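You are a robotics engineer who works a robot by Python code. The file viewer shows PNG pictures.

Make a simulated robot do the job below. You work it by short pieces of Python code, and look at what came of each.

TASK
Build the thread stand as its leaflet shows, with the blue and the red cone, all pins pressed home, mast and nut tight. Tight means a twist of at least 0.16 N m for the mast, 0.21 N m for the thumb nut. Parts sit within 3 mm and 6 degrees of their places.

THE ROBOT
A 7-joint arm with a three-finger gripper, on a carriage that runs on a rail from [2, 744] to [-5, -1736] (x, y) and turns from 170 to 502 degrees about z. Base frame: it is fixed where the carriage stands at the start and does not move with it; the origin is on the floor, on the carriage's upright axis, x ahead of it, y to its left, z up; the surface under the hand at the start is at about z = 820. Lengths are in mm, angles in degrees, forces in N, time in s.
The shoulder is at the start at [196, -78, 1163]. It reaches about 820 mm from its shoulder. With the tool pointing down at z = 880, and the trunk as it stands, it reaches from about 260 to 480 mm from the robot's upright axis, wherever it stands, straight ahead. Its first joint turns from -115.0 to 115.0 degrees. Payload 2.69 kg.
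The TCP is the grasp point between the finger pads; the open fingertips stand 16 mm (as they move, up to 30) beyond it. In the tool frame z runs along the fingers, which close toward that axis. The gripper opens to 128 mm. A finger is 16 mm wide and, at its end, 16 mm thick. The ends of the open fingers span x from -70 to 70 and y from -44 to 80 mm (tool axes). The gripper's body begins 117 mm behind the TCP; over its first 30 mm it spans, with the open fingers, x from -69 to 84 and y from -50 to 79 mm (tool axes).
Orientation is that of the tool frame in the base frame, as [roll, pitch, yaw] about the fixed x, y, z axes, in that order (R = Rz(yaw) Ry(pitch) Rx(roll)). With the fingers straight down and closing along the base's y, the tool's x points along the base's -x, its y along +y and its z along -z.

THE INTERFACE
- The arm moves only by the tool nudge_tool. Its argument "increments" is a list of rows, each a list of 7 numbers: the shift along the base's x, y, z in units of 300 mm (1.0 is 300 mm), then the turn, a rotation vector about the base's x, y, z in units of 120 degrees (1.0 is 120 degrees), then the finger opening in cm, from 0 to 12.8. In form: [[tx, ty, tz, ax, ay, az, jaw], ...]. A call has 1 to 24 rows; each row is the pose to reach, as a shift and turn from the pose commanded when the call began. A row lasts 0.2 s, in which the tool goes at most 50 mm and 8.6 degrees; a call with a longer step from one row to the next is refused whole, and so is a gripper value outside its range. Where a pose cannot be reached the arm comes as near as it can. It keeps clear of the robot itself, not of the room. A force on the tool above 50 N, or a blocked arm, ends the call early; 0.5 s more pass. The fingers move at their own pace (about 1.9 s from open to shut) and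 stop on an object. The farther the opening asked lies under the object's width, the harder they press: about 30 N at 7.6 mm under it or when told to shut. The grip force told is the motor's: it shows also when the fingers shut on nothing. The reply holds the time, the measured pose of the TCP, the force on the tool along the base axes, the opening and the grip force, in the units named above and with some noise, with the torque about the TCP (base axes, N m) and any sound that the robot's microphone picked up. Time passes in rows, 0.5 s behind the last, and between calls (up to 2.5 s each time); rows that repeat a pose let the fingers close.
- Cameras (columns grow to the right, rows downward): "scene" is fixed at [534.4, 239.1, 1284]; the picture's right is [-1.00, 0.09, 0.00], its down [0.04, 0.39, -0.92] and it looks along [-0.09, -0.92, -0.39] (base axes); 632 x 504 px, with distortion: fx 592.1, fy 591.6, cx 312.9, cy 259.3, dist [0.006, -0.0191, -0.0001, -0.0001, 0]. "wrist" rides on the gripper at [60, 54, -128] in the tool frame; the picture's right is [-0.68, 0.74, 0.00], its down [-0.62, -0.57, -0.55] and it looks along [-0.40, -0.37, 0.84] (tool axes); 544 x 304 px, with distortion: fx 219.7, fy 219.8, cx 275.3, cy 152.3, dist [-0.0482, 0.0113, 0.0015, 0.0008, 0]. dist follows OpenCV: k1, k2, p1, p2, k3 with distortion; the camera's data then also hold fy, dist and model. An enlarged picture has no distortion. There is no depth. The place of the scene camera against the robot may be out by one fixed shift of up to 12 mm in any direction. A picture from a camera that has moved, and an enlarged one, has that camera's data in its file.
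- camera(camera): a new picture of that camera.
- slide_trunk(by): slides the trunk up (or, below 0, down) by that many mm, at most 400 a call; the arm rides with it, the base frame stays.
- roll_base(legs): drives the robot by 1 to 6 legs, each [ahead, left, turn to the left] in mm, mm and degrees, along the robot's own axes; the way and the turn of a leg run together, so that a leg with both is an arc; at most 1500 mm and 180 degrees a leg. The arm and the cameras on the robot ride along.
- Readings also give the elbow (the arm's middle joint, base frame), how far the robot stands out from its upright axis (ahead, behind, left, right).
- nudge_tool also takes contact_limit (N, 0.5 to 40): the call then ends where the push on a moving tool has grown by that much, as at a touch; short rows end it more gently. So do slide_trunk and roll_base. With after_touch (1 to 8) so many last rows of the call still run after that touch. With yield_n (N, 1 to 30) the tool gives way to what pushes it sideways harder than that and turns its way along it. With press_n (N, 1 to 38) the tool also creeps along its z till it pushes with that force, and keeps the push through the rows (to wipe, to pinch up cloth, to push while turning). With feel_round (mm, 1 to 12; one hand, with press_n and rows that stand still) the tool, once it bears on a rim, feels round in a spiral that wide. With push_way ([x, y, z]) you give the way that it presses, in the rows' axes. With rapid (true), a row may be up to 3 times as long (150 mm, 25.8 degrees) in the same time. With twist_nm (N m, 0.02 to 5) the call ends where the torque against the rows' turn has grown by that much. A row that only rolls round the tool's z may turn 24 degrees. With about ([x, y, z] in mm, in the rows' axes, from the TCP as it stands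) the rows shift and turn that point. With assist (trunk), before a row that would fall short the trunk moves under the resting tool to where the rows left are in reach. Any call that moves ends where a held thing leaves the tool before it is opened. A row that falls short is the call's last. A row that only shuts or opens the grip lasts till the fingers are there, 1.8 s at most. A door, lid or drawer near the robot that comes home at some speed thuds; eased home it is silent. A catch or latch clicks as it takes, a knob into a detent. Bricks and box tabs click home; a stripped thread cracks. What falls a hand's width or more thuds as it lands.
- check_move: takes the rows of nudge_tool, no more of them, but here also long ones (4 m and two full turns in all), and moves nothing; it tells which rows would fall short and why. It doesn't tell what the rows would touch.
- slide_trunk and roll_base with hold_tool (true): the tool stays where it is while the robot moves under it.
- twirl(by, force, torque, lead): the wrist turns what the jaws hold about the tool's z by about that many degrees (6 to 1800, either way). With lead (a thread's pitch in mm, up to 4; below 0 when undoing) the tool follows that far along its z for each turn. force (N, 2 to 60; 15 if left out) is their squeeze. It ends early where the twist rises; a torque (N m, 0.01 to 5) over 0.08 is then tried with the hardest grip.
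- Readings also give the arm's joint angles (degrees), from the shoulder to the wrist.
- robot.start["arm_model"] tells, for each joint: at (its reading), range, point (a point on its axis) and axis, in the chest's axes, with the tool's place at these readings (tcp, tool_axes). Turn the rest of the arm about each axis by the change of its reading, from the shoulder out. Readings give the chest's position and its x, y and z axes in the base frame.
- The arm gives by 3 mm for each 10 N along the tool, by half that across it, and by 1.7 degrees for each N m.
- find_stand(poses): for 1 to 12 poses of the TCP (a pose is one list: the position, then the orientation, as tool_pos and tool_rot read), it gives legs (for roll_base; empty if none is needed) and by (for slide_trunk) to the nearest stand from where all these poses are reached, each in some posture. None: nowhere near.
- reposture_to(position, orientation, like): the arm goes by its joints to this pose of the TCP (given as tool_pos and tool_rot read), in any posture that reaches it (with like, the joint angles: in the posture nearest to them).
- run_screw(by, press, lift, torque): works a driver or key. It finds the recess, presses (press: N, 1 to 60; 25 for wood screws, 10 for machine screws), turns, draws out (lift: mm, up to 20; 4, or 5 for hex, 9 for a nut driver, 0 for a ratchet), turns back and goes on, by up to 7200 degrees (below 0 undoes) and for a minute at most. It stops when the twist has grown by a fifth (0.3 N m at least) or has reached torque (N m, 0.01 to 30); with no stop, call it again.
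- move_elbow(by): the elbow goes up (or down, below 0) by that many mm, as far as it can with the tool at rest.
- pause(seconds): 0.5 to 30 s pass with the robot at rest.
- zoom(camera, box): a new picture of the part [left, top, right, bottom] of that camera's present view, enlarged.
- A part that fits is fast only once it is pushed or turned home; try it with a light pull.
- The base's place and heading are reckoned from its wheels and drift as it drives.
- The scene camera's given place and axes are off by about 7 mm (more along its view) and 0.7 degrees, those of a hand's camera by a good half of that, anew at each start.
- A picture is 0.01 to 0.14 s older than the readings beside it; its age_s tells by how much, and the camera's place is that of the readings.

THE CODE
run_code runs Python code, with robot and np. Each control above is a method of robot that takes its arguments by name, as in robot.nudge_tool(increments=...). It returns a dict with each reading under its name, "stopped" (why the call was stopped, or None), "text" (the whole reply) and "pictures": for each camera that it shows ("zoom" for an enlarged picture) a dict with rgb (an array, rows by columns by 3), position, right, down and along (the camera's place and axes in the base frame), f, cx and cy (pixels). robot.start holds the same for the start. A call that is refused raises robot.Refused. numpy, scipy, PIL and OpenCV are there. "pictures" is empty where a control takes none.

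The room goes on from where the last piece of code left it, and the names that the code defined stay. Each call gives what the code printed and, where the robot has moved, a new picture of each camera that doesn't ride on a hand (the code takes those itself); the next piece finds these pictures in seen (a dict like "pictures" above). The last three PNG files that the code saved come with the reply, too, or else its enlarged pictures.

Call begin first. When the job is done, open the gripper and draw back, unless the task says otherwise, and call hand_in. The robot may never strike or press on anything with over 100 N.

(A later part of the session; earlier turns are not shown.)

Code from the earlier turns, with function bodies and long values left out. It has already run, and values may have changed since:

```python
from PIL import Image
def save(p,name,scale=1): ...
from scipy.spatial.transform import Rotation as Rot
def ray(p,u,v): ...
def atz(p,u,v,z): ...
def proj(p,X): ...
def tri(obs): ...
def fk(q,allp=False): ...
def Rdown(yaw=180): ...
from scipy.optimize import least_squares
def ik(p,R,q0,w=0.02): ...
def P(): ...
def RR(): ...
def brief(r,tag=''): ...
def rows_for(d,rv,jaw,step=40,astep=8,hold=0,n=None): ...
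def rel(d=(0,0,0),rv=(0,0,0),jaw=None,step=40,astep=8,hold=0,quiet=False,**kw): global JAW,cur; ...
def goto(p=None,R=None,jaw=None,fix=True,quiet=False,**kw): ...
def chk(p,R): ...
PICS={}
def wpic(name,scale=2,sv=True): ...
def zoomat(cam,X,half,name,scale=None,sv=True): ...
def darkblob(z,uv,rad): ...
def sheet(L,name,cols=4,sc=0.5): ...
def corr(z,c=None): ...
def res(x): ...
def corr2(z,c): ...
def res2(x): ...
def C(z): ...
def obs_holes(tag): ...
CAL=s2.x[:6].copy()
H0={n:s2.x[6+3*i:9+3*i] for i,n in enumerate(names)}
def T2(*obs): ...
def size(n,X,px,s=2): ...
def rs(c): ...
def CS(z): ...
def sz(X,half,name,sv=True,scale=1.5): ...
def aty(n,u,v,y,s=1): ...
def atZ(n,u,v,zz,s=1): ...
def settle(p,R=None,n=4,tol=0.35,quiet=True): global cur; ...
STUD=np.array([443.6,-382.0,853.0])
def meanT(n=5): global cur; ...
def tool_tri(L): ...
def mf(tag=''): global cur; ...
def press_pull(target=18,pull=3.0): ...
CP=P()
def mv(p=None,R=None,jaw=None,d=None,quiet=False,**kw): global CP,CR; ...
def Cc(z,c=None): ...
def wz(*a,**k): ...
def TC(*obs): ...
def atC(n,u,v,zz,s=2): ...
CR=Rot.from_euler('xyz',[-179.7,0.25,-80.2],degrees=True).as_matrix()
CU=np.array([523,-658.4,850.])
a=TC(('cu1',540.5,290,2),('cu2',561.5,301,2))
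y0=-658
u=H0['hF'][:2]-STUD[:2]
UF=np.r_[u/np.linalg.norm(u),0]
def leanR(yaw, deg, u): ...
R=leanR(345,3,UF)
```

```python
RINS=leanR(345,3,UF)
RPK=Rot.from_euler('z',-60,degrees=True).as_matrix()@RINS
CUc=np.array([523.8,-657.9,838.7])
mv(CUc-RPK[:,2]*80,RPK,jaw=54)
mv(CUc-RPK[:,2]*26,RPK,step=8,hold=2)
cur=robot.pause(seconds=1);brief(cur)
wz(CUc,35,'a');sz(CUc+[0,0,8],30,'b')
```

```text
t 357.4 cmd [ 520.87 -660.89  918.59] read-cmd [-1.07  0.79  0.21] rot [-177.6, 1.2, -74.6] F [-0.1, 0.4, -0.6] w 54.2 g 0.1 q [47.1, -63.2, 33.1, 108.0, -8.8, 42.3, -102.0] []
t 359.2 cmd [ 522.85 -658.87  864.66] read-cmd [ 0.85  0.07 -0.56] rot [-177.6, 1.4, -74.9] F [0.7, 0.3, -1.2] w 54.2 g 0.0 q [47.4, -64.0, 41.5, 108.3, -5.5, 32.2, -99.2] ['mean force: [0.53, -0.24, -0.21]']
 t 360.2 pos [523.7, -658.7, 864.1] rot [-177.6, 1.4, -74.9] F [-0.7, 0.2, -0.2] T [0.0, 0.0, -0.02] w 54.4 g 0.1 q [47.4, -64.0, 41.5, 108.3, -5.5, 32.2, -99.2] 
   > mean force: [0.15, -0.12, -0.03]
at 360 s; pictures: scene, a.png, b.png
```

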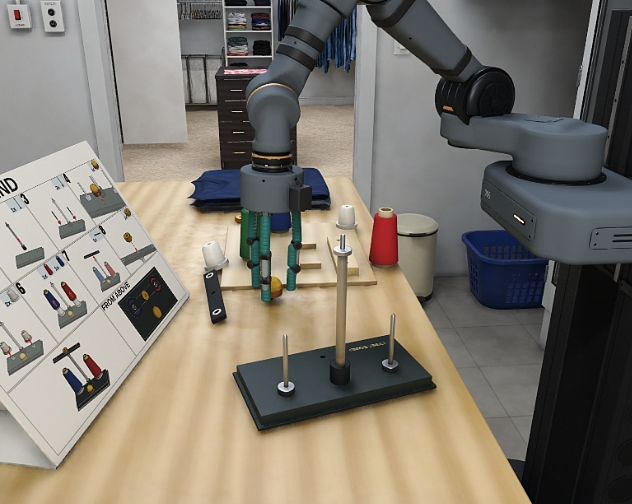

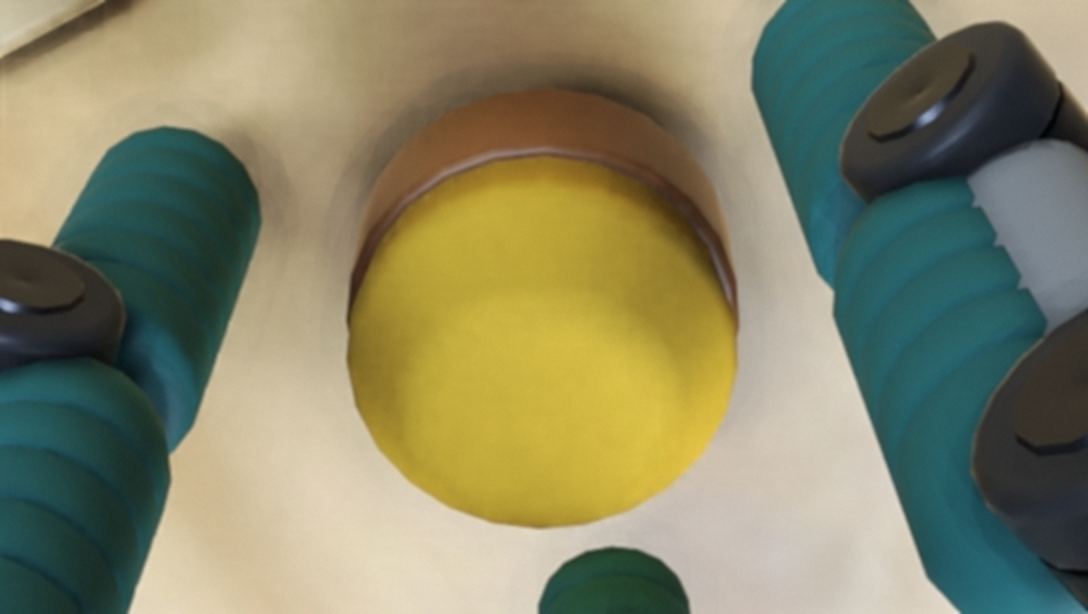

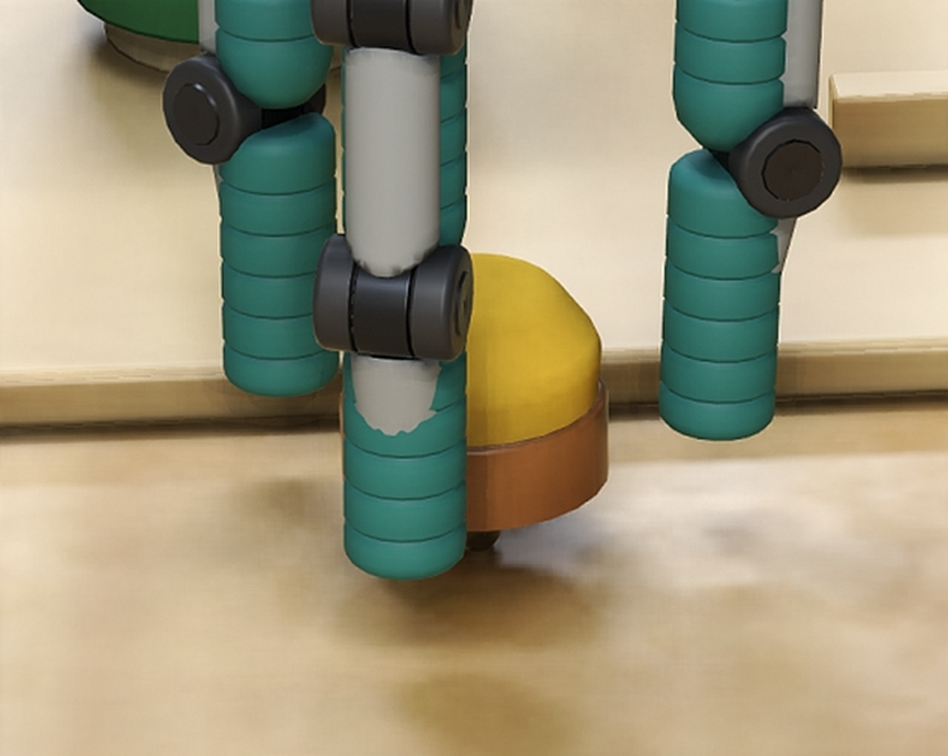

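```python
def camof(n,cmd=False):
    z=PICS[n]
    return CS(z) if z.get('cam')=='scene' else (Cc(z) if cmd else C(z))
def fitcirc(n,pts,X0,r=None,nrm=(0,0,1),s=2,cmd=False,z=None):
    cam=camof(n,cmd);nrm=np.array(nrm,float)
    def f(x):
        out=[]
        c=x[:3] if z is None else np.r_[x[:2],z]
        rr=r if r is not None else x[3]
        for u,v in pts:
            o,d=ray(cam,(u+.5)/s-.5,(v+.5)/s-.5);q=o+d*((c-o)@nrm)/(d@nrm);out.append(np.linalg.norm(q-c)-rr)
        return out
    so=least_squares(f,np.r_[X0,15.]);x=so.x
    if z is not None: x[2]=z
    return x,np.std(so.fun)
pts=[(349,315),(378,232),(420,188),(480,155),(545,147),(610,156),(680,192),(722,248),(738,320)]
x,e=fitcirc('a',pts,[523,-658,844],r=18,cmd=True);print(x,e)
x2,e=fitcirc('a',pts,[523,-658,844],z=844.7,cmd=True);print(x2,e)
print('axis at 839',CP+CR[:,2]*26)
```

```text
[ 523.36 -657.42  841.05   15.  ] 0.12166866588642383
[ 522.38 -659.24  844.7    17.57] 0.11876081289603217
axis at 839 [ 523.8 -657.9  838.7]
at 360 s; pictures: none, as the robot has not moved
```

```python
mv(d=[-0.6,-0.3,0],jaw=40,hold=2)
mv(jaw=35,hold=2)
mv(jaw=30,hold=2)
mv(d=[0,0,30],step=5,hold=2)
sz(CUc+[0,0,35],30,'b');wz(CUc+[0,0,30],35,'a')
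```

```text
t 361.4 cmd [ 522.25 -659.17  864.66] read-cmd [ 1.45  0.47 -0.56] rot [-177.6, 1.4, -74.9] F [-0.1, -0.6, -0.3] w 40.3 g 0.1 q [47.4, -64.0, 41.5, 108.3, -5.5, 32.2, -99.2] ['mean force: [-0.06, 0.01, -0.31]']
t 362.4 cmd [ 522.25 -659.17  864.66] read-cmd [ 1.35  0.47 -0.56] rot [-177.6, 1.4, -74.9] F [-0.6, 0.4, -0.1] w 35.5 g 0.8 q [47.4, -64.0, 41.5, 108.3, -5.5, 32.2, -99.2] ['mean force: [-0.07, 0.01, 0.11]']
t 363.6 cmd [ 522.25 -659.17  864.66] read-cmd [ 1.45  0.47 -0.56] rot [-177.6, 1.4, -74.9] F [0.0, 0.3, -0.2] w 35.2 g 17.6 q [47.4, -64.0, 41.5, 108.3, -5.5, 32.2, -99.2] ['mean force: [0.04, -0.14, 0.07]']
t 365.3 cmd [ 522.25 -659.17  894.66] read-cmd [0.55 0.17 0.14] rot [-177.6, 1.3, -74.8] F [0.8, 0.9, -0.7] w 35.2 g 17.5 q [46.7, -63.0, 36.8, 108.4, -7.3, 37.5, -100.6] ['mean force: [-0.19, 0.21, 0.25]']
at 365 s; pictures: scene, b.png, a.png
```

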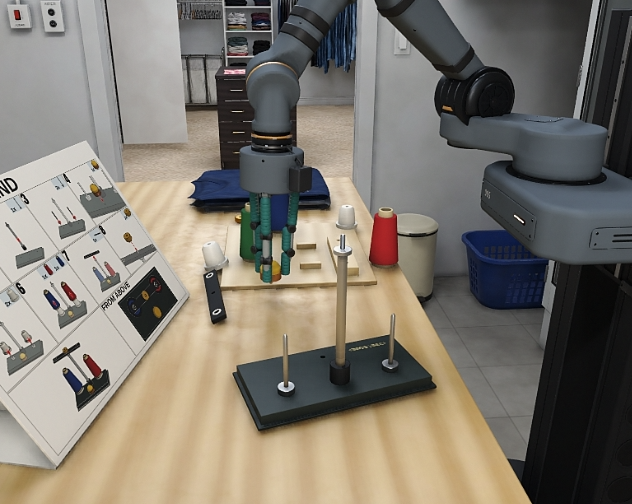

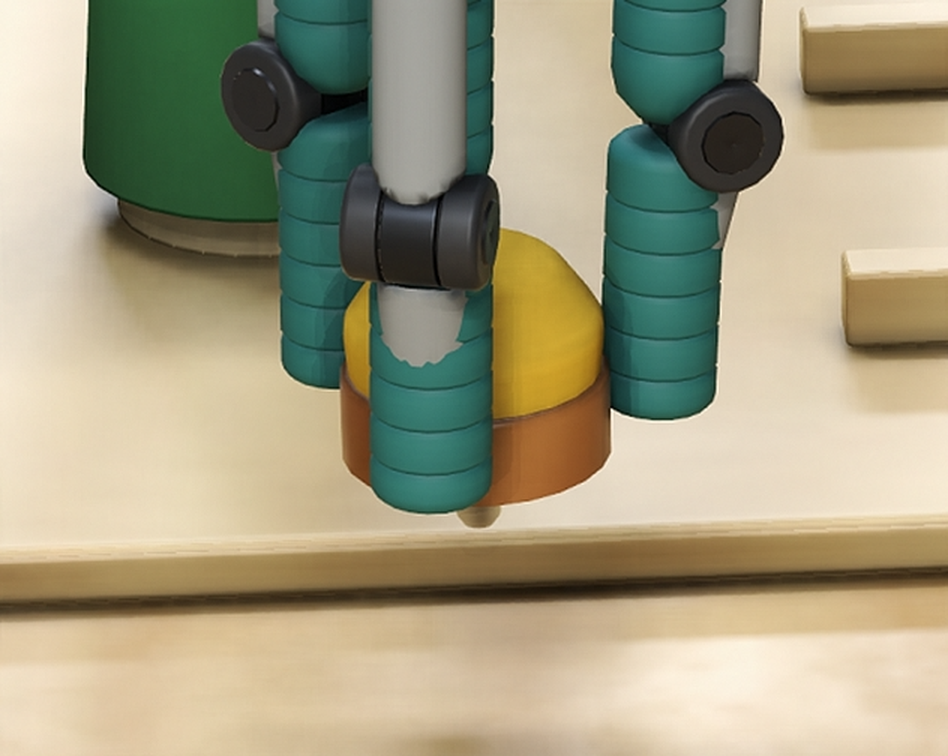

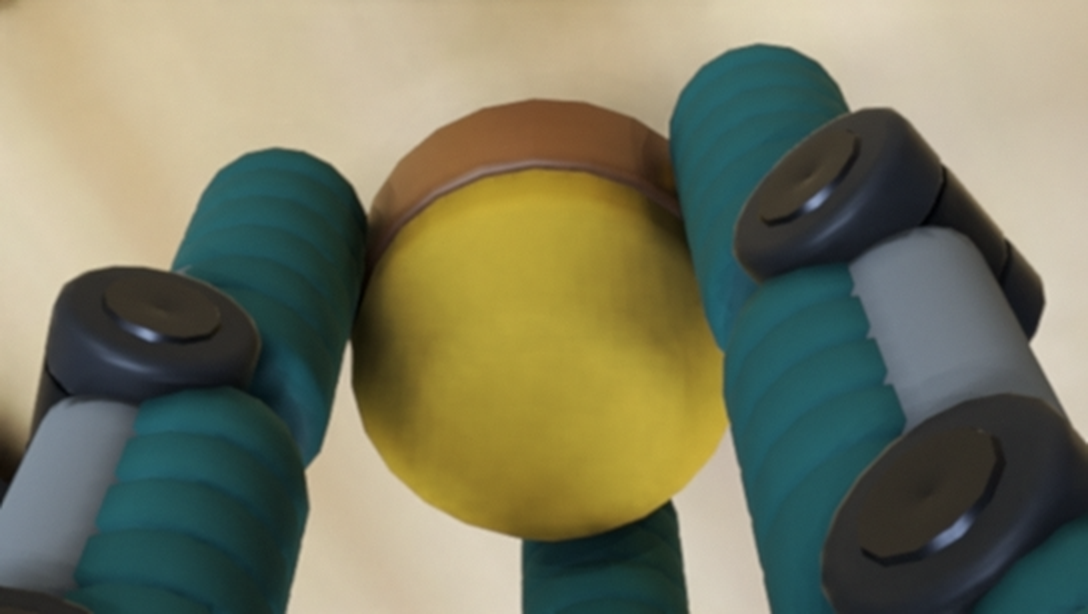

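```python
PICS['pg1']=PICS['b'];CP1,CR1=CP.copy(),CR.copy()
mv([500,-560,920],RINS,step=30)
pre=H0['hF']+UF*25
mv([pre[0],pre[1],900],RINS,step=20,hold=2)
cur=robot.pause(seconds=1);brief(cur)
sz(H0['hF']+[0,0,25],36,'b');wz(H0['hF'],40,'a')
```

```text
t 367.3 cmd [ 500. -560.  920.] read-cmd [ 0.  -0.5  0.6] rot [-177.7, 1.3, -15.2] F [0.3, 0.5, 0.1] w 35.2 g 17.4 q [40.2, -69.8, 35.0, 103.8, -8.2, 47.2, -150.9] []
t 369.1 cmd [ 465.98 -462.21  900.  ] read-cmd [ 1.22  0.61 -0.1 ] rot [-177.4, 1.4, -14.7] F [0.4, 0.1, 0.8] w 35.2 g 17.3 q [31.5, -74.7, 39.0, 102.4, -6.7, 43.1, -136.9] ['mean force: [0.43, -0.05, -0.25]']
 t 370.1 pos [467.3, -461.6, 899.9] rot [-177.4, 1.4, -14.7] F [-0.5, 0.1, -0.2] T [0.02, 0.0, 0.0] w 35.2 g 17.3 q [31.5, -74.7, 39.0, 102.4, -6.8, 43.1, -136.9] 
   > mean force: [-0.25, 0.15, -0.22]
at 370 s; pictures: scene, b.png, a.png
```

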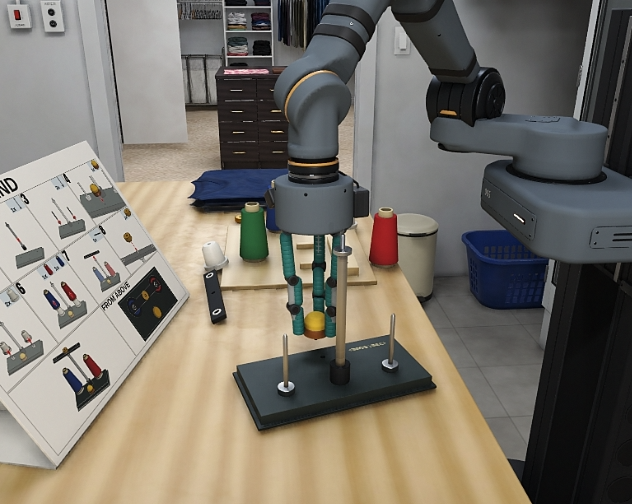

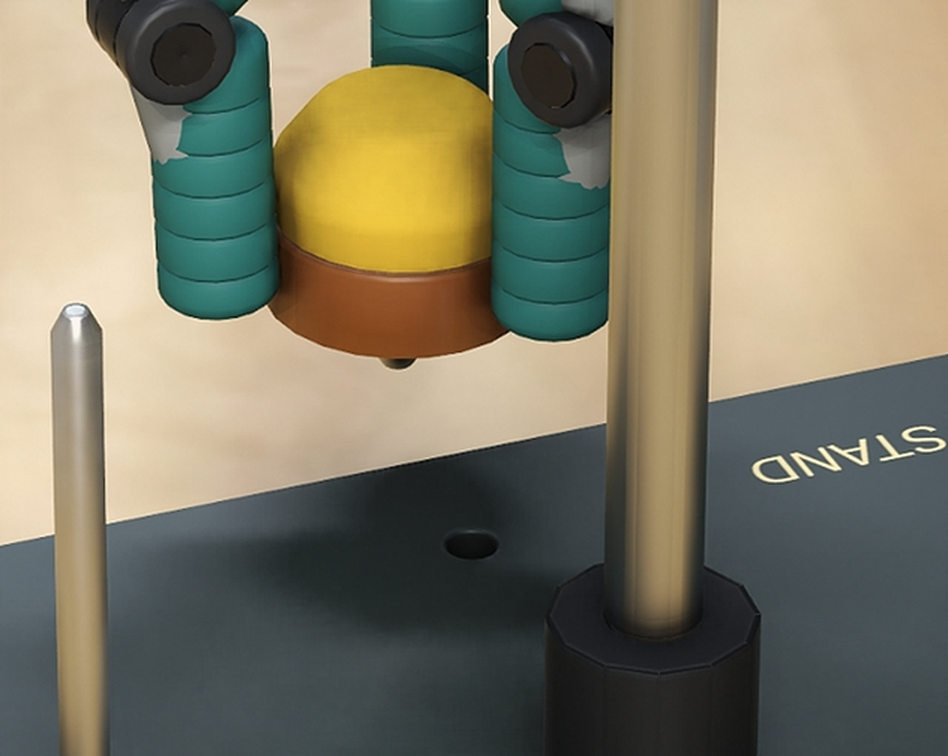

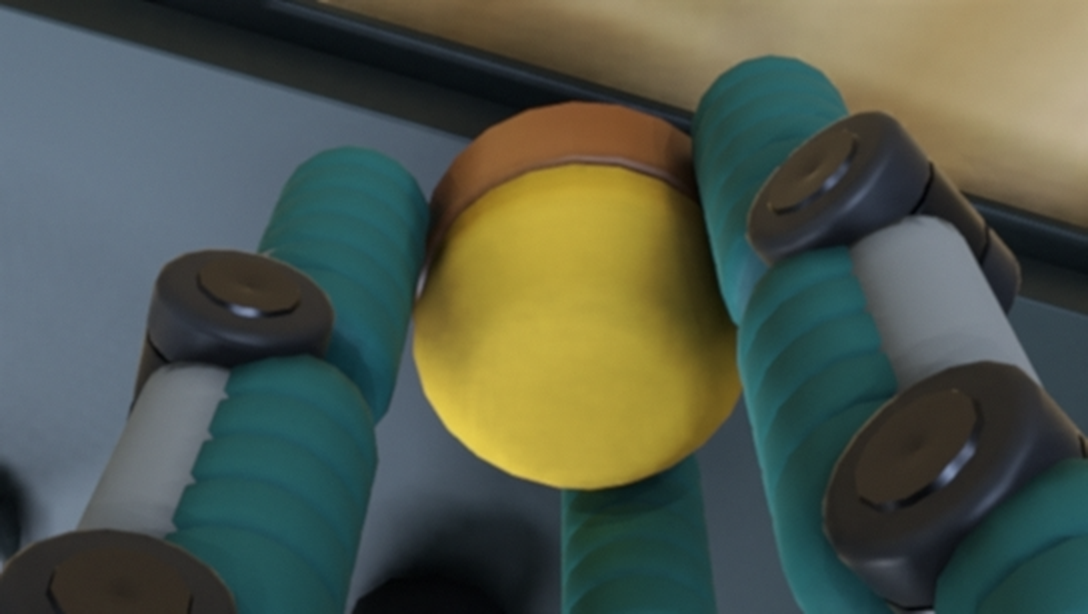

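```python
def held_tri(L):
    A=np.zeros((3,3));b=np.zeros(3);ms=[]
    for n,u,v,s,tp,R in L:
        o,d=ray(CS(PICS[n]),(u+.5)/s-.5,(v+.5)/s-.5);o=R.T@(o-tp);d=R.T@d;M=np.eye(3)-np.outer(d,d);A+=M;b+=M@o;ms.append((M,o))
    x=np.linalg.solve(A,b);return x,[np.linalg.norm(M@(x-o)) for M,o in ms]
x,e=held_tri([('pg1',479,522,1.5,CP1,CR1),('b',398,363,1.5,CP,CR)]);print(x,e,'world offset',CR@x)
print('hole sc',atZ('b',471.5,544,839.5,1.5))
off=np.array([0.0,1.5,-43.7])
tgt=H0['hF']-off+[0,0,4.5]
mv([CP[0],CP[1],tgt[2]],step=5)
mv(tgt,step=4,contact_limit=3)
mf()
sz(H0['hF']+[0,0,15],36,'b');sz([448,-400,1020],36,'a')
```

```text
[ 1.67 -0.07 44.38] [np.float64(0.6680634114893841), np.float64(0.6680634114893532)] world offset [  1.     1.88 -44.36]
hole sc [ 459.24 -439.21  839.5 ]
t 371.1 cmd [ 465.98 -462.21  887.8 ] read-cmd [ 2.02  0.81 -0.2 ] rot [-177.3, 1.5, -14.7] F [1.0, -0.6, 0.4] w 35.2 g 17.0 q [31.6, -74.9, 40.7, 102.4, -6.0, 41.1, -136.5] []
t 372.6 cmd [ 459.26 -439.63  887.8 ] read-cmd [ 0.34  1.93 -0.2 ] rot [-177.4, 1.5, -14.8] F [-0.1, -0.1, 0.0] w 35.2 g 17.1 q [29.0, -75.2, 41.3, 101.2, -6.5, 41.8, -133.4] []
 pos [459.5, -437.9, 887.6] meanF [0.12, -0.19, -0.11] T [0.03, 0.01, -0.01] w 35.2 []
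at 374 s; pictures: scene, b.png, a.png
```

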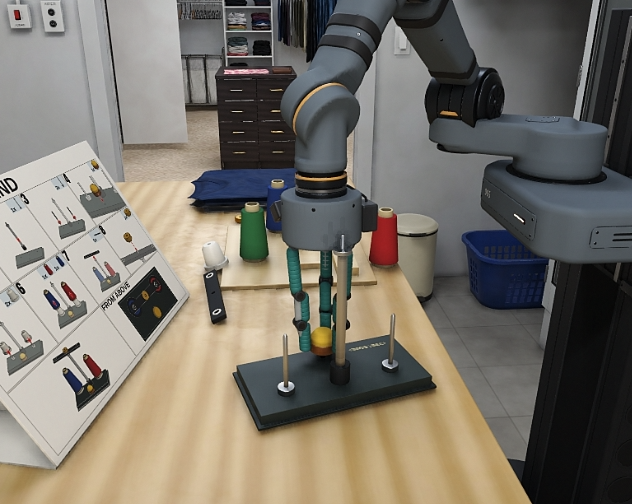

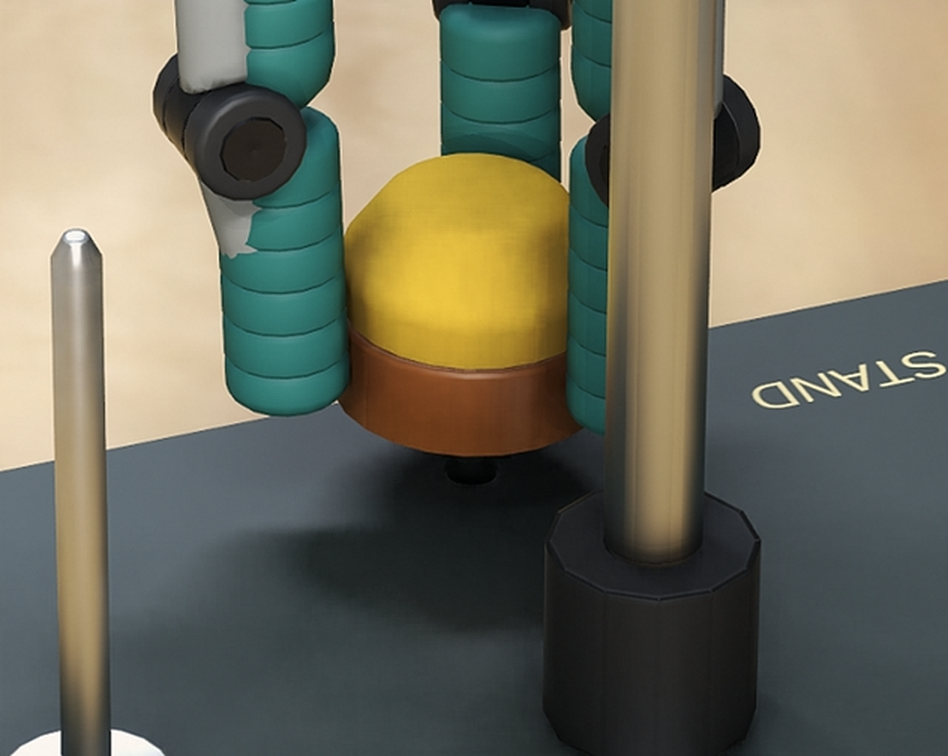

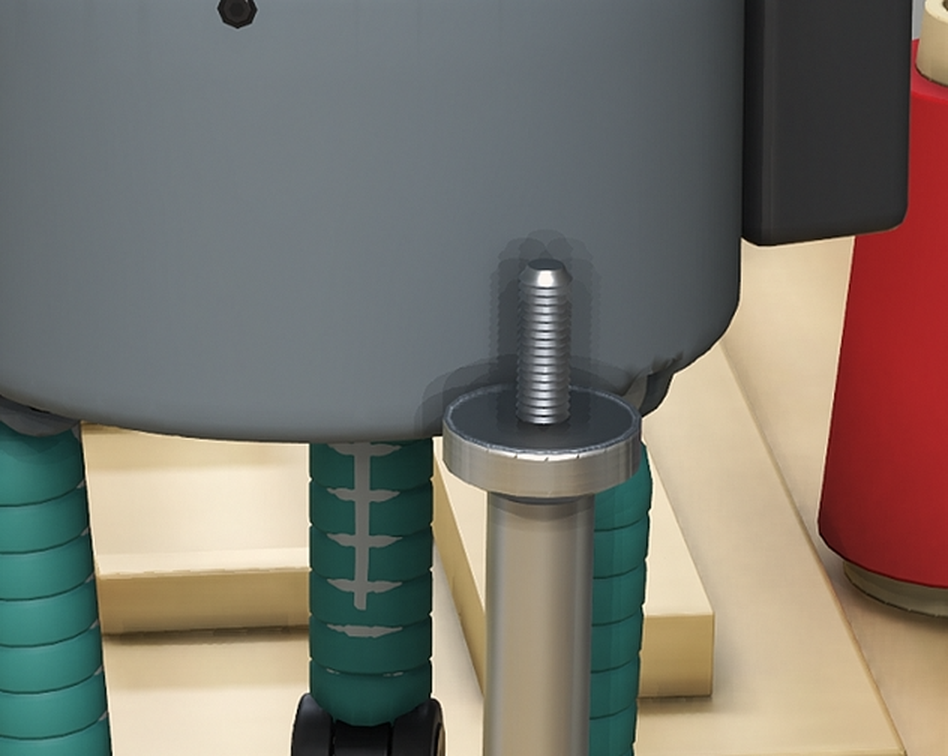

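```python
def enh(n,box,name,g=0.5,k=6):
    im=PICS[n]['rgb'][box[1]:box[3],box[0]:box[2]].astype(float)/255
    Image.fromarray((np.clip(im*2.2,0,1)**g*255).astype(np.uint8)).resize(((box[2]-box[0])*k,(box[3]-box[1])*k),Image.BICUBIC).save(name)
enh('b',[260,270,370,345],'a.png',k=8)
z=CS(PICS['b'])
for nm,X in [('hole',H0['hF']),('tip cmd',CP+off),('tip read',P()+off)]: print(nm,(proj(z,X)-[260,270]+.5)*8)
print('px/mm',z['f']/((H0['hF']-z['position'])@z['along'])*8)
```

```text
hole [439.03 366.36]
tip cmd [439.53 209.45]
tip read [437.42 254.69]
px/mm 40.646732569045675
at 374 s; pictures: a.png
```

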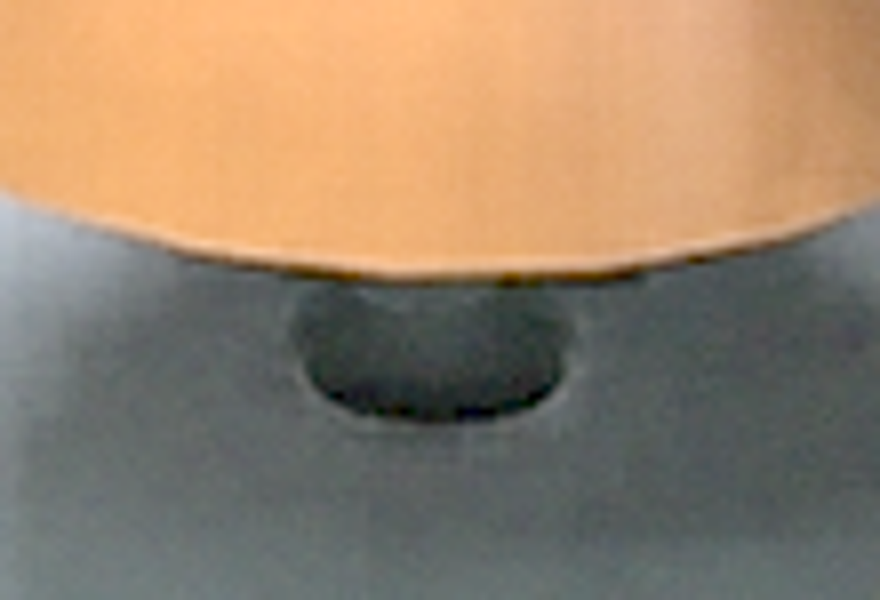

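```python
mv(d=[0,-1.3,0],quiet=True)
mv(d=[0,0,-15],step=1,contact_limit=5)
mf()
sz(H0['hF']+[0,0,15],36,'b')
```

```text
t 378.1 pos [459.6, -439.4, 873.3] rot [-177.4, 1.6, -14.8] F [0.1, 1.5, -0.3] T [0.03, 0.1, 0.0] w 35.2 g 18.0 q [29.6, -75.6, 42.7, 101.0, -5.7, 40.5, -133.7] STOP:stopped in row 15: the force on the tool changed by as much as was asked; the commanded pose now lies on the row's line, as far along as the tool got
   > joints allow a turn about the tool's z of: [300.0, -40.0]
   > heard: snap
   > stopped in row 15: the force on the tool changed by as much as was asked; the commanded pose now lies on the row's line, as far along as the tool got
 pos [459.6, -439.4, 873.3] meanF [0.44, 2.19, -0.04] T [0.06, 0.06, -0.04] w 35.2 []
at 379 s; pictures: scene, b.png
```

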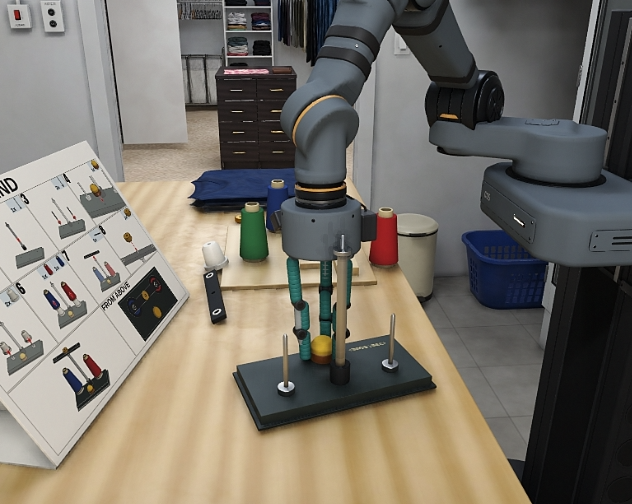

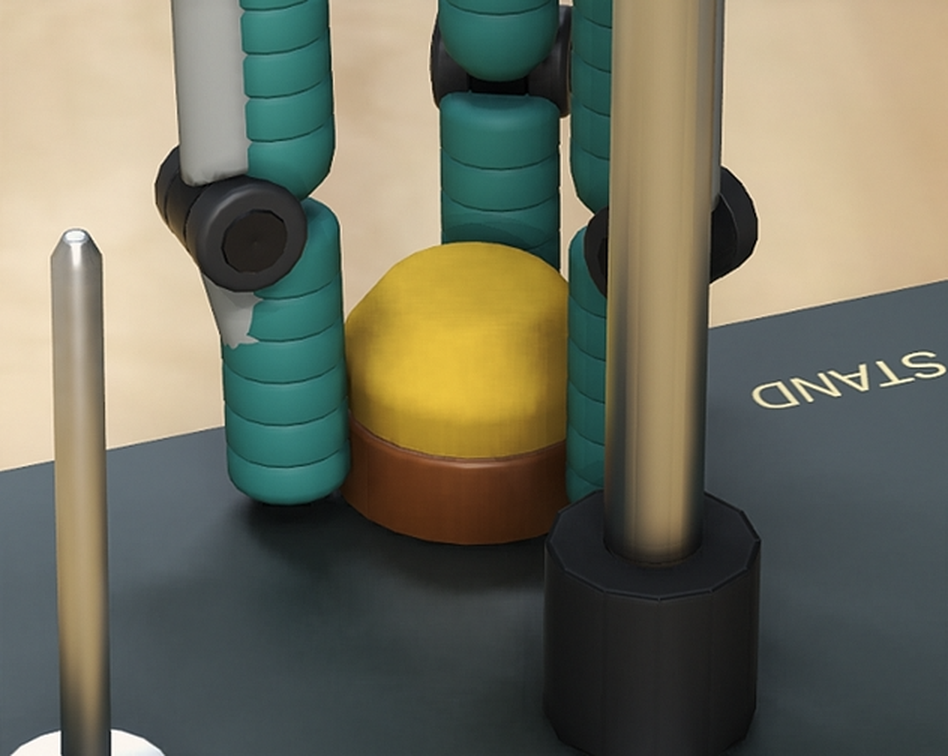

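```python
mv(d=[0,0.4,-3],step=1,quiet=True);mf('press')
mv(d=[0,0,-3],step=1,quiet=True);mf('press')
mv(d=[0,0,7.3],step=1.5,quiet=True);mf('pull')
mv(d=[0,0,-1.3],quiet=True);mf('rest')
mv(jaw=46,hold=2,quiet=True)
mv(d=-CR[:,2]*36+UF*1.5,step=6)
mv(d=UF*45+[0,0,10],step=15)
sz(H0['hF']+[0,0,15],36,'b')
mv([520,-600,980],285,jaw=80)
```

```text
press pos [459.5, -439.4, 873.3] meanF [0.18, 2.11, 7.36] T [0.0, 0.08, 0.0] w 35.2 []
t 381.9 cmd [ 459.6 -439.   867.3] read-cmd [-0.1 -0.4  5.9] rot [-177.1, 1.4, -14.8] F [-0.9, 1.7, 14.4] w 35.2 g 17.0 q [29.6, -75.7, 42.8, 101.0, -5.7, 40.1, -133.4] []
press pos [459.4, -439.4, 873.2] meanF [-0.25, 1.02, 14.26] T [-0.05, 0.06, 0.02] w 35.2 []
pull pos [459.5, -439.4, 873.2] meanF [-0.27, 0.72, -3.13] T [0.06, -0.03, 0.0] w 35.2 []
rest pos [459.5, -439.4, 873.2] meanF [-0.06, -0.32, 2.29] T [0.01, -0.02, 0.01] w 35.2 []
t 389.3 cmd [ 460.51 -442.26  909.25] read-cmd [-1.31 -0.74 -0.95] rot [-177.1, 1.4, -14.8] F [-0.1, 0.0, 1.0] w 46.5 g 0.2 q [28.7, -74.5, 37.2, 101.5, -8.0, 46.1, -134.8] []
t 390.7 cmd [ 472.6  -485.6   919.25] read-cmd [ 0.7  -1.8   0.25] rot [-177.1, 1.4, -14.7] F [-1.1, 0.1, 0.3] w 46.5 g 0.2 q [32.8, -72.8, 34.4, 104.1, -7.9, 46.7, -140.8] []
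t 392.8 cmd [ 520. -600.  980.] read-cmd [ 0.3 -0.8  0.1] rot [-179.8, -0.2, -75.0] F [1.0, 0.7, 0.0] w 80.4 g 0.1 q [35.9, -59.6, 26.3, 101.3, -16.8, 61.2, -97.9] []
at 393 s; pictures: scene, b.png
```

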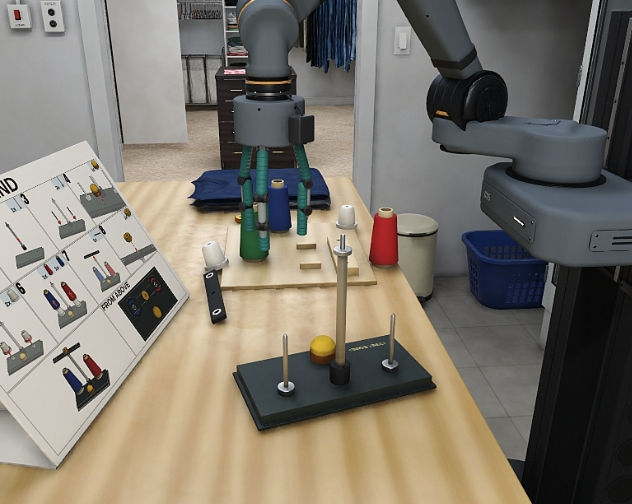

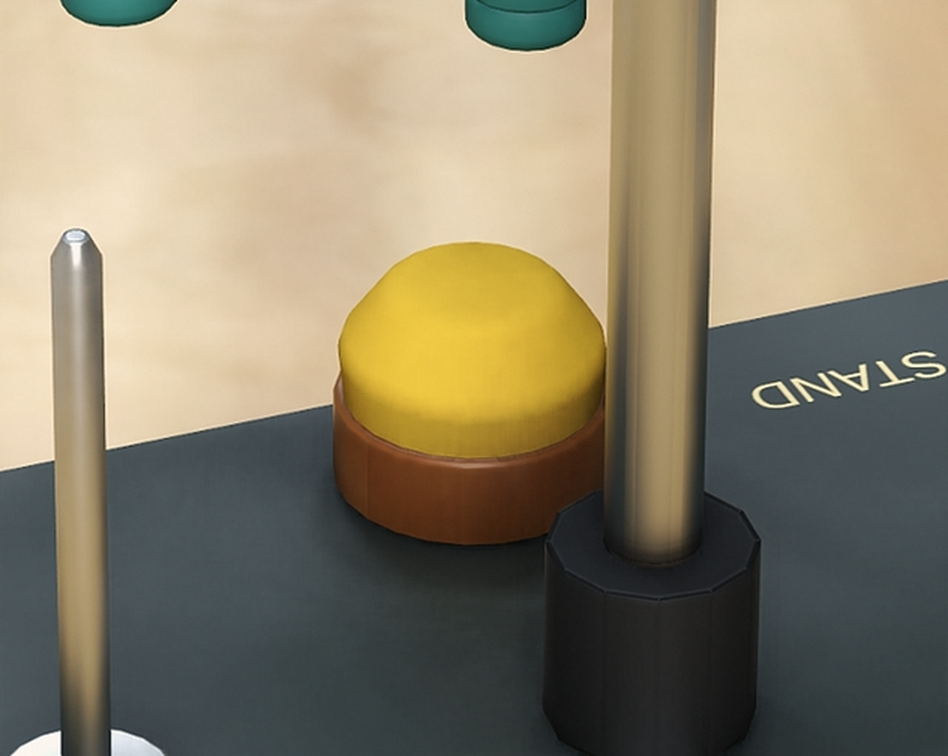

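```python
HA=np.array([630,-800,850.])
mv([625,-795,975],270,jaw=90);cur=robot.pause(seconds=1)
wz(HA,40,'ha1')
mv([625,-795,975],170);cur=robot.pause(seconds=1)
wz(HA,40,'ha2')
sz(HA,28,'ha3')
```

```text
t 394.6 cmd [ 625. -795.  975.] read-cmd [ 0.  -1.5 -0.1] rot [179.8, -0.1, -90.0] F [0.5, 0.4, 0.4] w 90.3 g 0.0 q [37.6, -32.0, 42.2, 72.9, -21.7, 76.6, -117.3] []
t 398.7 cmd [ 625. -795.  975.] read-cmd [-0.2 -0.8  1. ] rot [-179.8, -0.1, 169.6] F [0.5, -0.6, -0.7] w 90.3 g 0.0 q [34.1, -27.4, 41.5, 75.2, -21.1, 74.7, -17.3] []
at 400 s; pictures: scene, ha1.png, ha2.png, ha3.png
```

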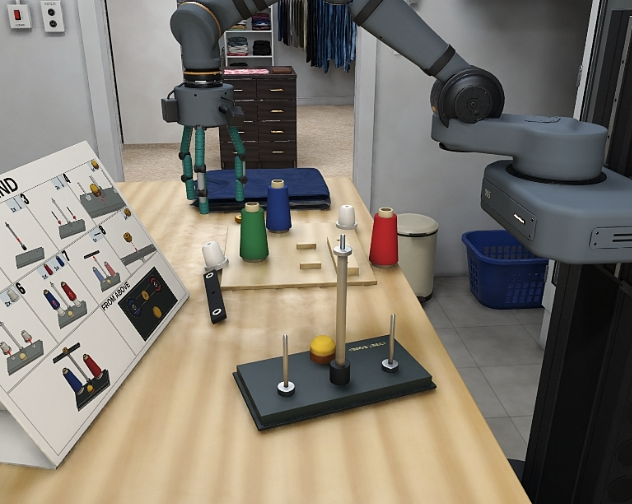

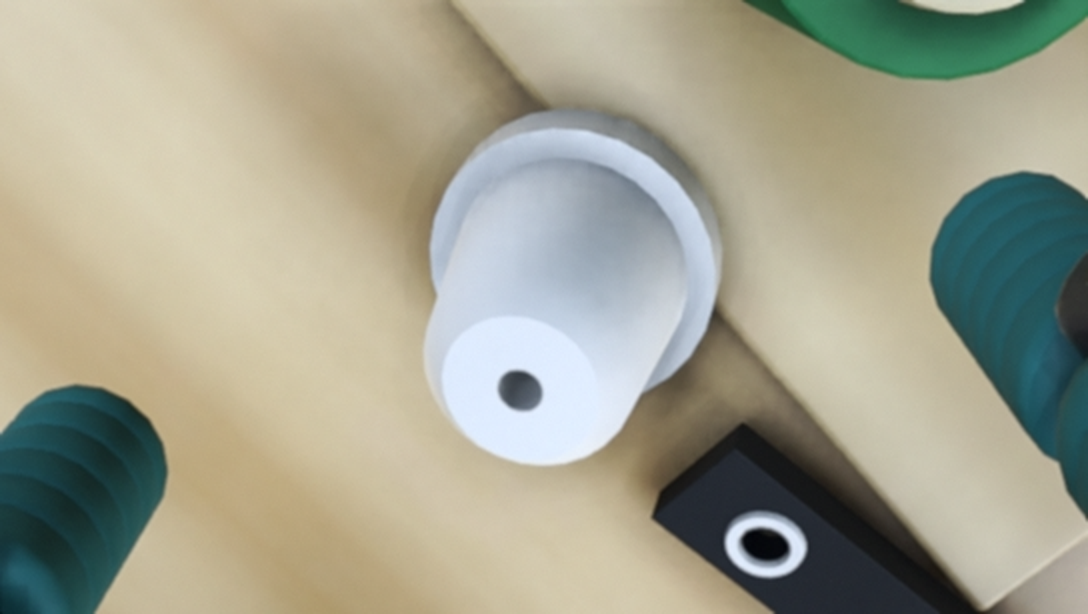

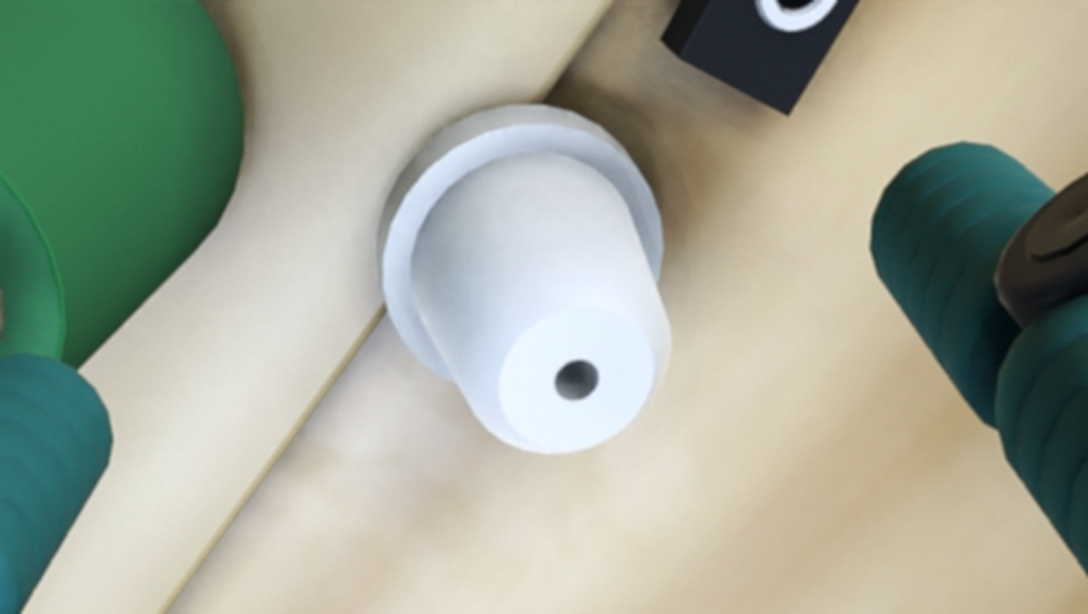

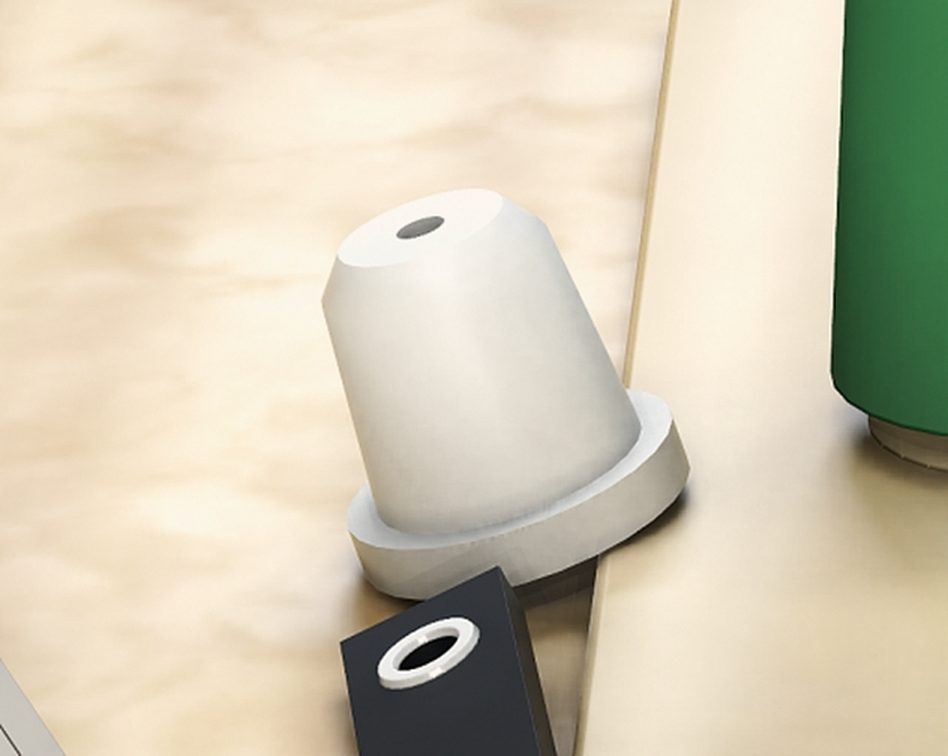

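```python
top,e=TC(('ha1',520,390,2),('ha2',577,380,2),('ha3',420,227,1.5));print(top,e, TC(('ha1',520,390,2),('ha2',577,380,2)),T2(('ha1',520,390,2),('ha2',577,380,2)))
fl={'ha1':([(430,250),(445,195),(490,145),(555,127),(620,142),(690,195),(715,260),(700,345),(650,390)],2),
    'ha2':([(383,265),(400,200),(450,148),(530,124),(600,145),(650,195),(663,245),(400,335),(445,378)],2),
    'ha3':([(348,528),(360,543),(400,549),(470,540),(560,507),(640,463),(673,420),(660,396),(365,487)],1.5)}
def fit_axis(top,fl,c0,cmd=True):
    def f(x):
        c=x[:3];n=(top-c)/np.linalg.norm(top-c);out=[]
        th=np.linspace(0,2*np.pi,721);a=np.cross(n,[0,1,0]);a/=np.linalg.norm(a);b=np.cross(n,a)
        ring=c+x[3]*(np.outer(np.cos(th),a)+np.outer(np.sin(th),b))
        for nm,(pts,s) in fl.items():
            cam=camof(nm,cmd);pr=(proj(cam,ring)+.5)*s-.5;k=((c-cam['position'])@cam['along'])/cam['f']/s
            for p in pts: out.append(np.min(np.linalg.norm(pr-p,axis=1))*k)
        return out
    so=least_squares(f,np.r_[c0,23.],diff_step=1e-4);c=so.x[:3];n=(top-c)/np.linalg.norm(top-c)
    return so.x,n,np.linalg.norm(top-c),np.sqrt(np.mean(so.fun**2))
x,n,L,e=fit_axis(top,fl,[623,-800,833]);print(x,n,L,e,np.degrees(np.arccos(n[2])))
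HAtop,HAn,HAfl=top,n,x[:3]
print('dia: top face',size('ha3',top,np.hypot(503-336,197-257),1.5),'shoulder',size('ha3',top,np.hypot(545-322,226-300),1.5),'base',size('ha3',x[:3],np.hypot(642-378,428-515),1.5),'hole',size('ha3',top,50,1.5),'flange h',size('ha3',top,52,1.5))
```

```text
[ 635.85 -797.81  873.56] [0.23 0.4  0.29] (array([ 636. , -797.8,  872.5]), array([0.17, 0.17])) (array([ 635.32, -798.99,  872.93]), array([0.06, 0.06]))
[ 625.9  -797.77  836.91   23.87] [ 0.26 -0.    0.97] 37.983758412671754 0.35476808190389175 15.197639053616108
dia: top face 24.82164314712713 shoulder 32.86550427163613 base 39.40764989463687 hole 6.993927040207958 flange h 7.273684121816275
at 400 s; pictures: none, as the robot has not moved
```

```python
RA=leanR(120,15.2,np.array([1.,0,0]))
pA=HAfl+HAn*32
print(chk(pA+HAn*70,RA));print(chk(pA,RA))
mv(pA+HAn*75,RA,jaw=58)
mv(pA,RA,step=10,contact_limit=4)
cur=robot.pause(seconds=1);brief(cur)
wz(HAfl+HAn*15,40,'a');sz(HA,28,'b')
```

```text
every row is in reach
every row is in reach
t 401.7 cmd [ 651.2 -796.1  942.6] read-cmd [0. 0. 0.] rot [-167.9, -7.6, 122.7] F [-0.1, 0.5, 0.7] w 58.4 g 0.1 q [10.7, 1.6, 75.2, 15.5, -50.1, 129.5, -3.2] ['out of reach, approached as far as the arm can: row 7 (row 7: the arm is stretched; short by 5.0 mm and 4.0 degrees)']
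Traceback (most recent call last):
  File "code59", line 5, in <module>
    mv(pA+HAn*75,RA,jaw=58)
    ~~^^^^^^^^^^^^^^^^^^^^^
  File "code41", line 20, in mv
    if bad: raise RuntimeError('out of reach')
            ^^^^^^^^^^^^^^^^^^^^^^^^^^^^^^^^^^
RuntimeError: out of reach
at 402 s; pictures: scene
```

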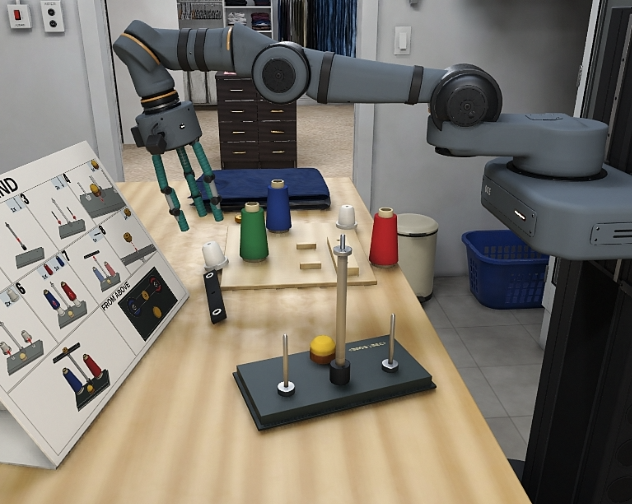

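```python
CP=P();CR=RR()
print(chk(pA+HAn*45,RA))
mv(pA+HAn*45,RA,step=10,astep=3,hold=2)
cur=robot.pause(seconds=1);brief(cur)
wz(HAfl+HAn*15,40,'a');sz(HA+[0,0,20],40,'b')
```

```text
every row is in reach
t 403.1 cmd [ 646.08 -797.84  911.22] read-cmd [ 1.42 -0.86 -0.12] rot [-167.0, -7.2, 119.2] F [0.1, 0.2, -0.4] w 58.4 g 0.2 q [2.1, 13.2, 75.2, 23.0, -44.2, 118.6, 4.4] ['mean force: [0.34, 0.15, 0.04]']
 t 404.1 pos [647.6, -799.0, 911.2] rot [-167.0, -7.2, 119.2] F [-0.3, 0.3, -1.0] T [-0.02, 0.02, 0.02] w 58.4 g 0.0 q [2.0, 13.2, 75.2, 23.0, -44.2, 118.6, 4.4] 
   > mean force: [0.07, -0.19, 0.23]
at 404 s; pictures: scene, a.png, b.png
```

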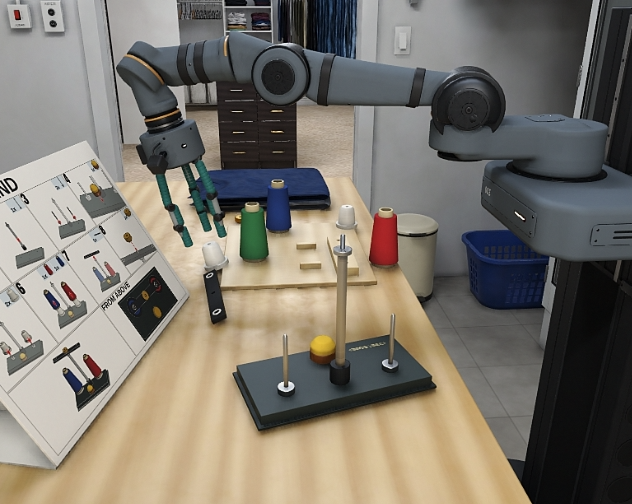

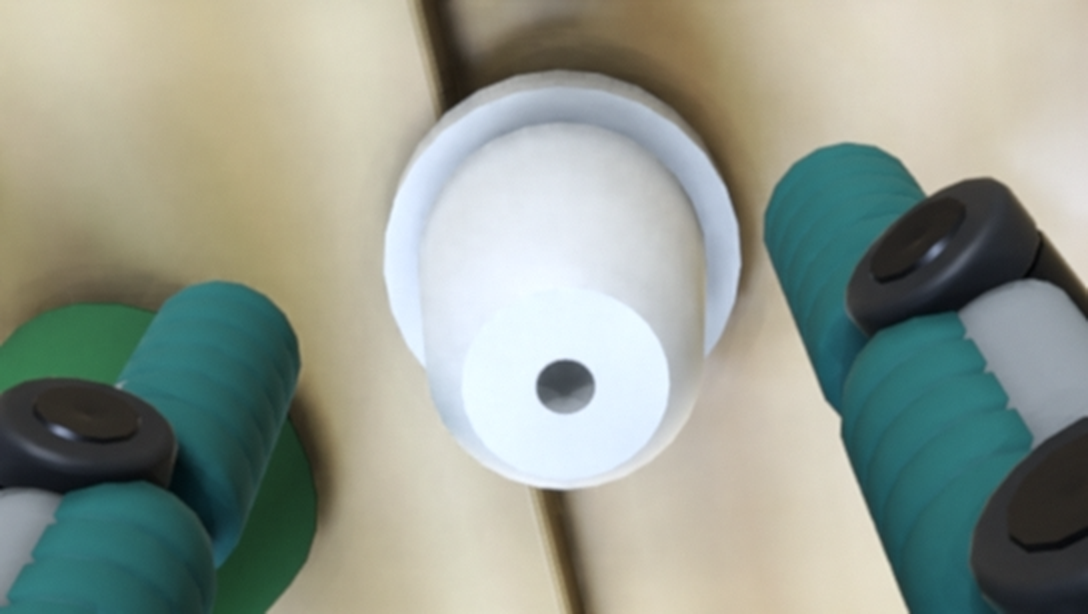

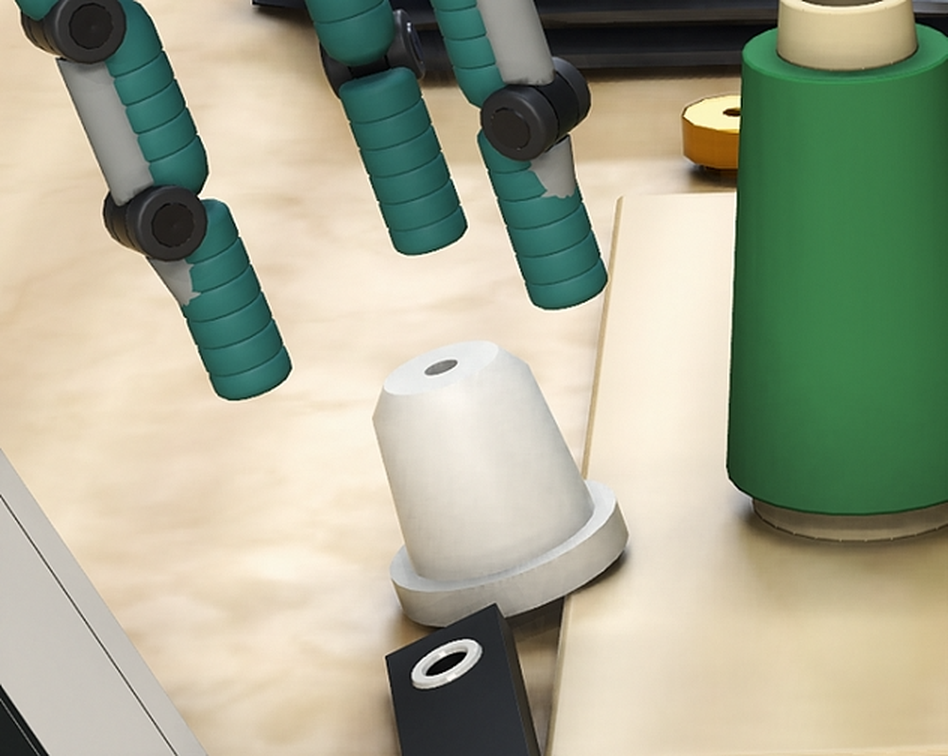

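```python
def intool(n,u,v,tz,s=2):
    z=dict(PICS[n]);z['tp']=np.zeros(3);z['tR']=np.eye(3);cam=corr2(z,CAL)
    o,d=ray(cam,(u+.5)/s-.5,(v+.5)/s-.5);return o+d*(tz-o[2])/d[2]
def fitcirc_tool(n,pts,r,z0,s=2):
    def f(x): return [np.linalg.norm(intool(n,u,v,x[2],s)[:2]-x[:2])-r for u,v in pts]
    so=least_squares(f,[0,0,z0]);return so.x,np.std(so.fun)
t=intool('a',565.5,386,77-38);print('top',t)
pts=[(384,262),(397,195),(440,132),(500,96),(560,85),(630,100),(690,142),(730,205),(741,262),(725,330),(405,335)]
print(fitcirc_tool('a',pts,23.9,77))
def f(x): return [np.linalg.norm(intool('a',u,v,77)[:2]-x[:2])-x[2] for u,v in pts]
print(least_squares(f,[0,0,24]).x)
```

```text
top [ 0.78  1.3  39.  ]
(array([ 0.36,  0.4 , 79.44]), np.float64(0.18300249128400636))
[ 1.02  1.   23.62]
at 404 s; pictures: none, as the robot has not moved
```

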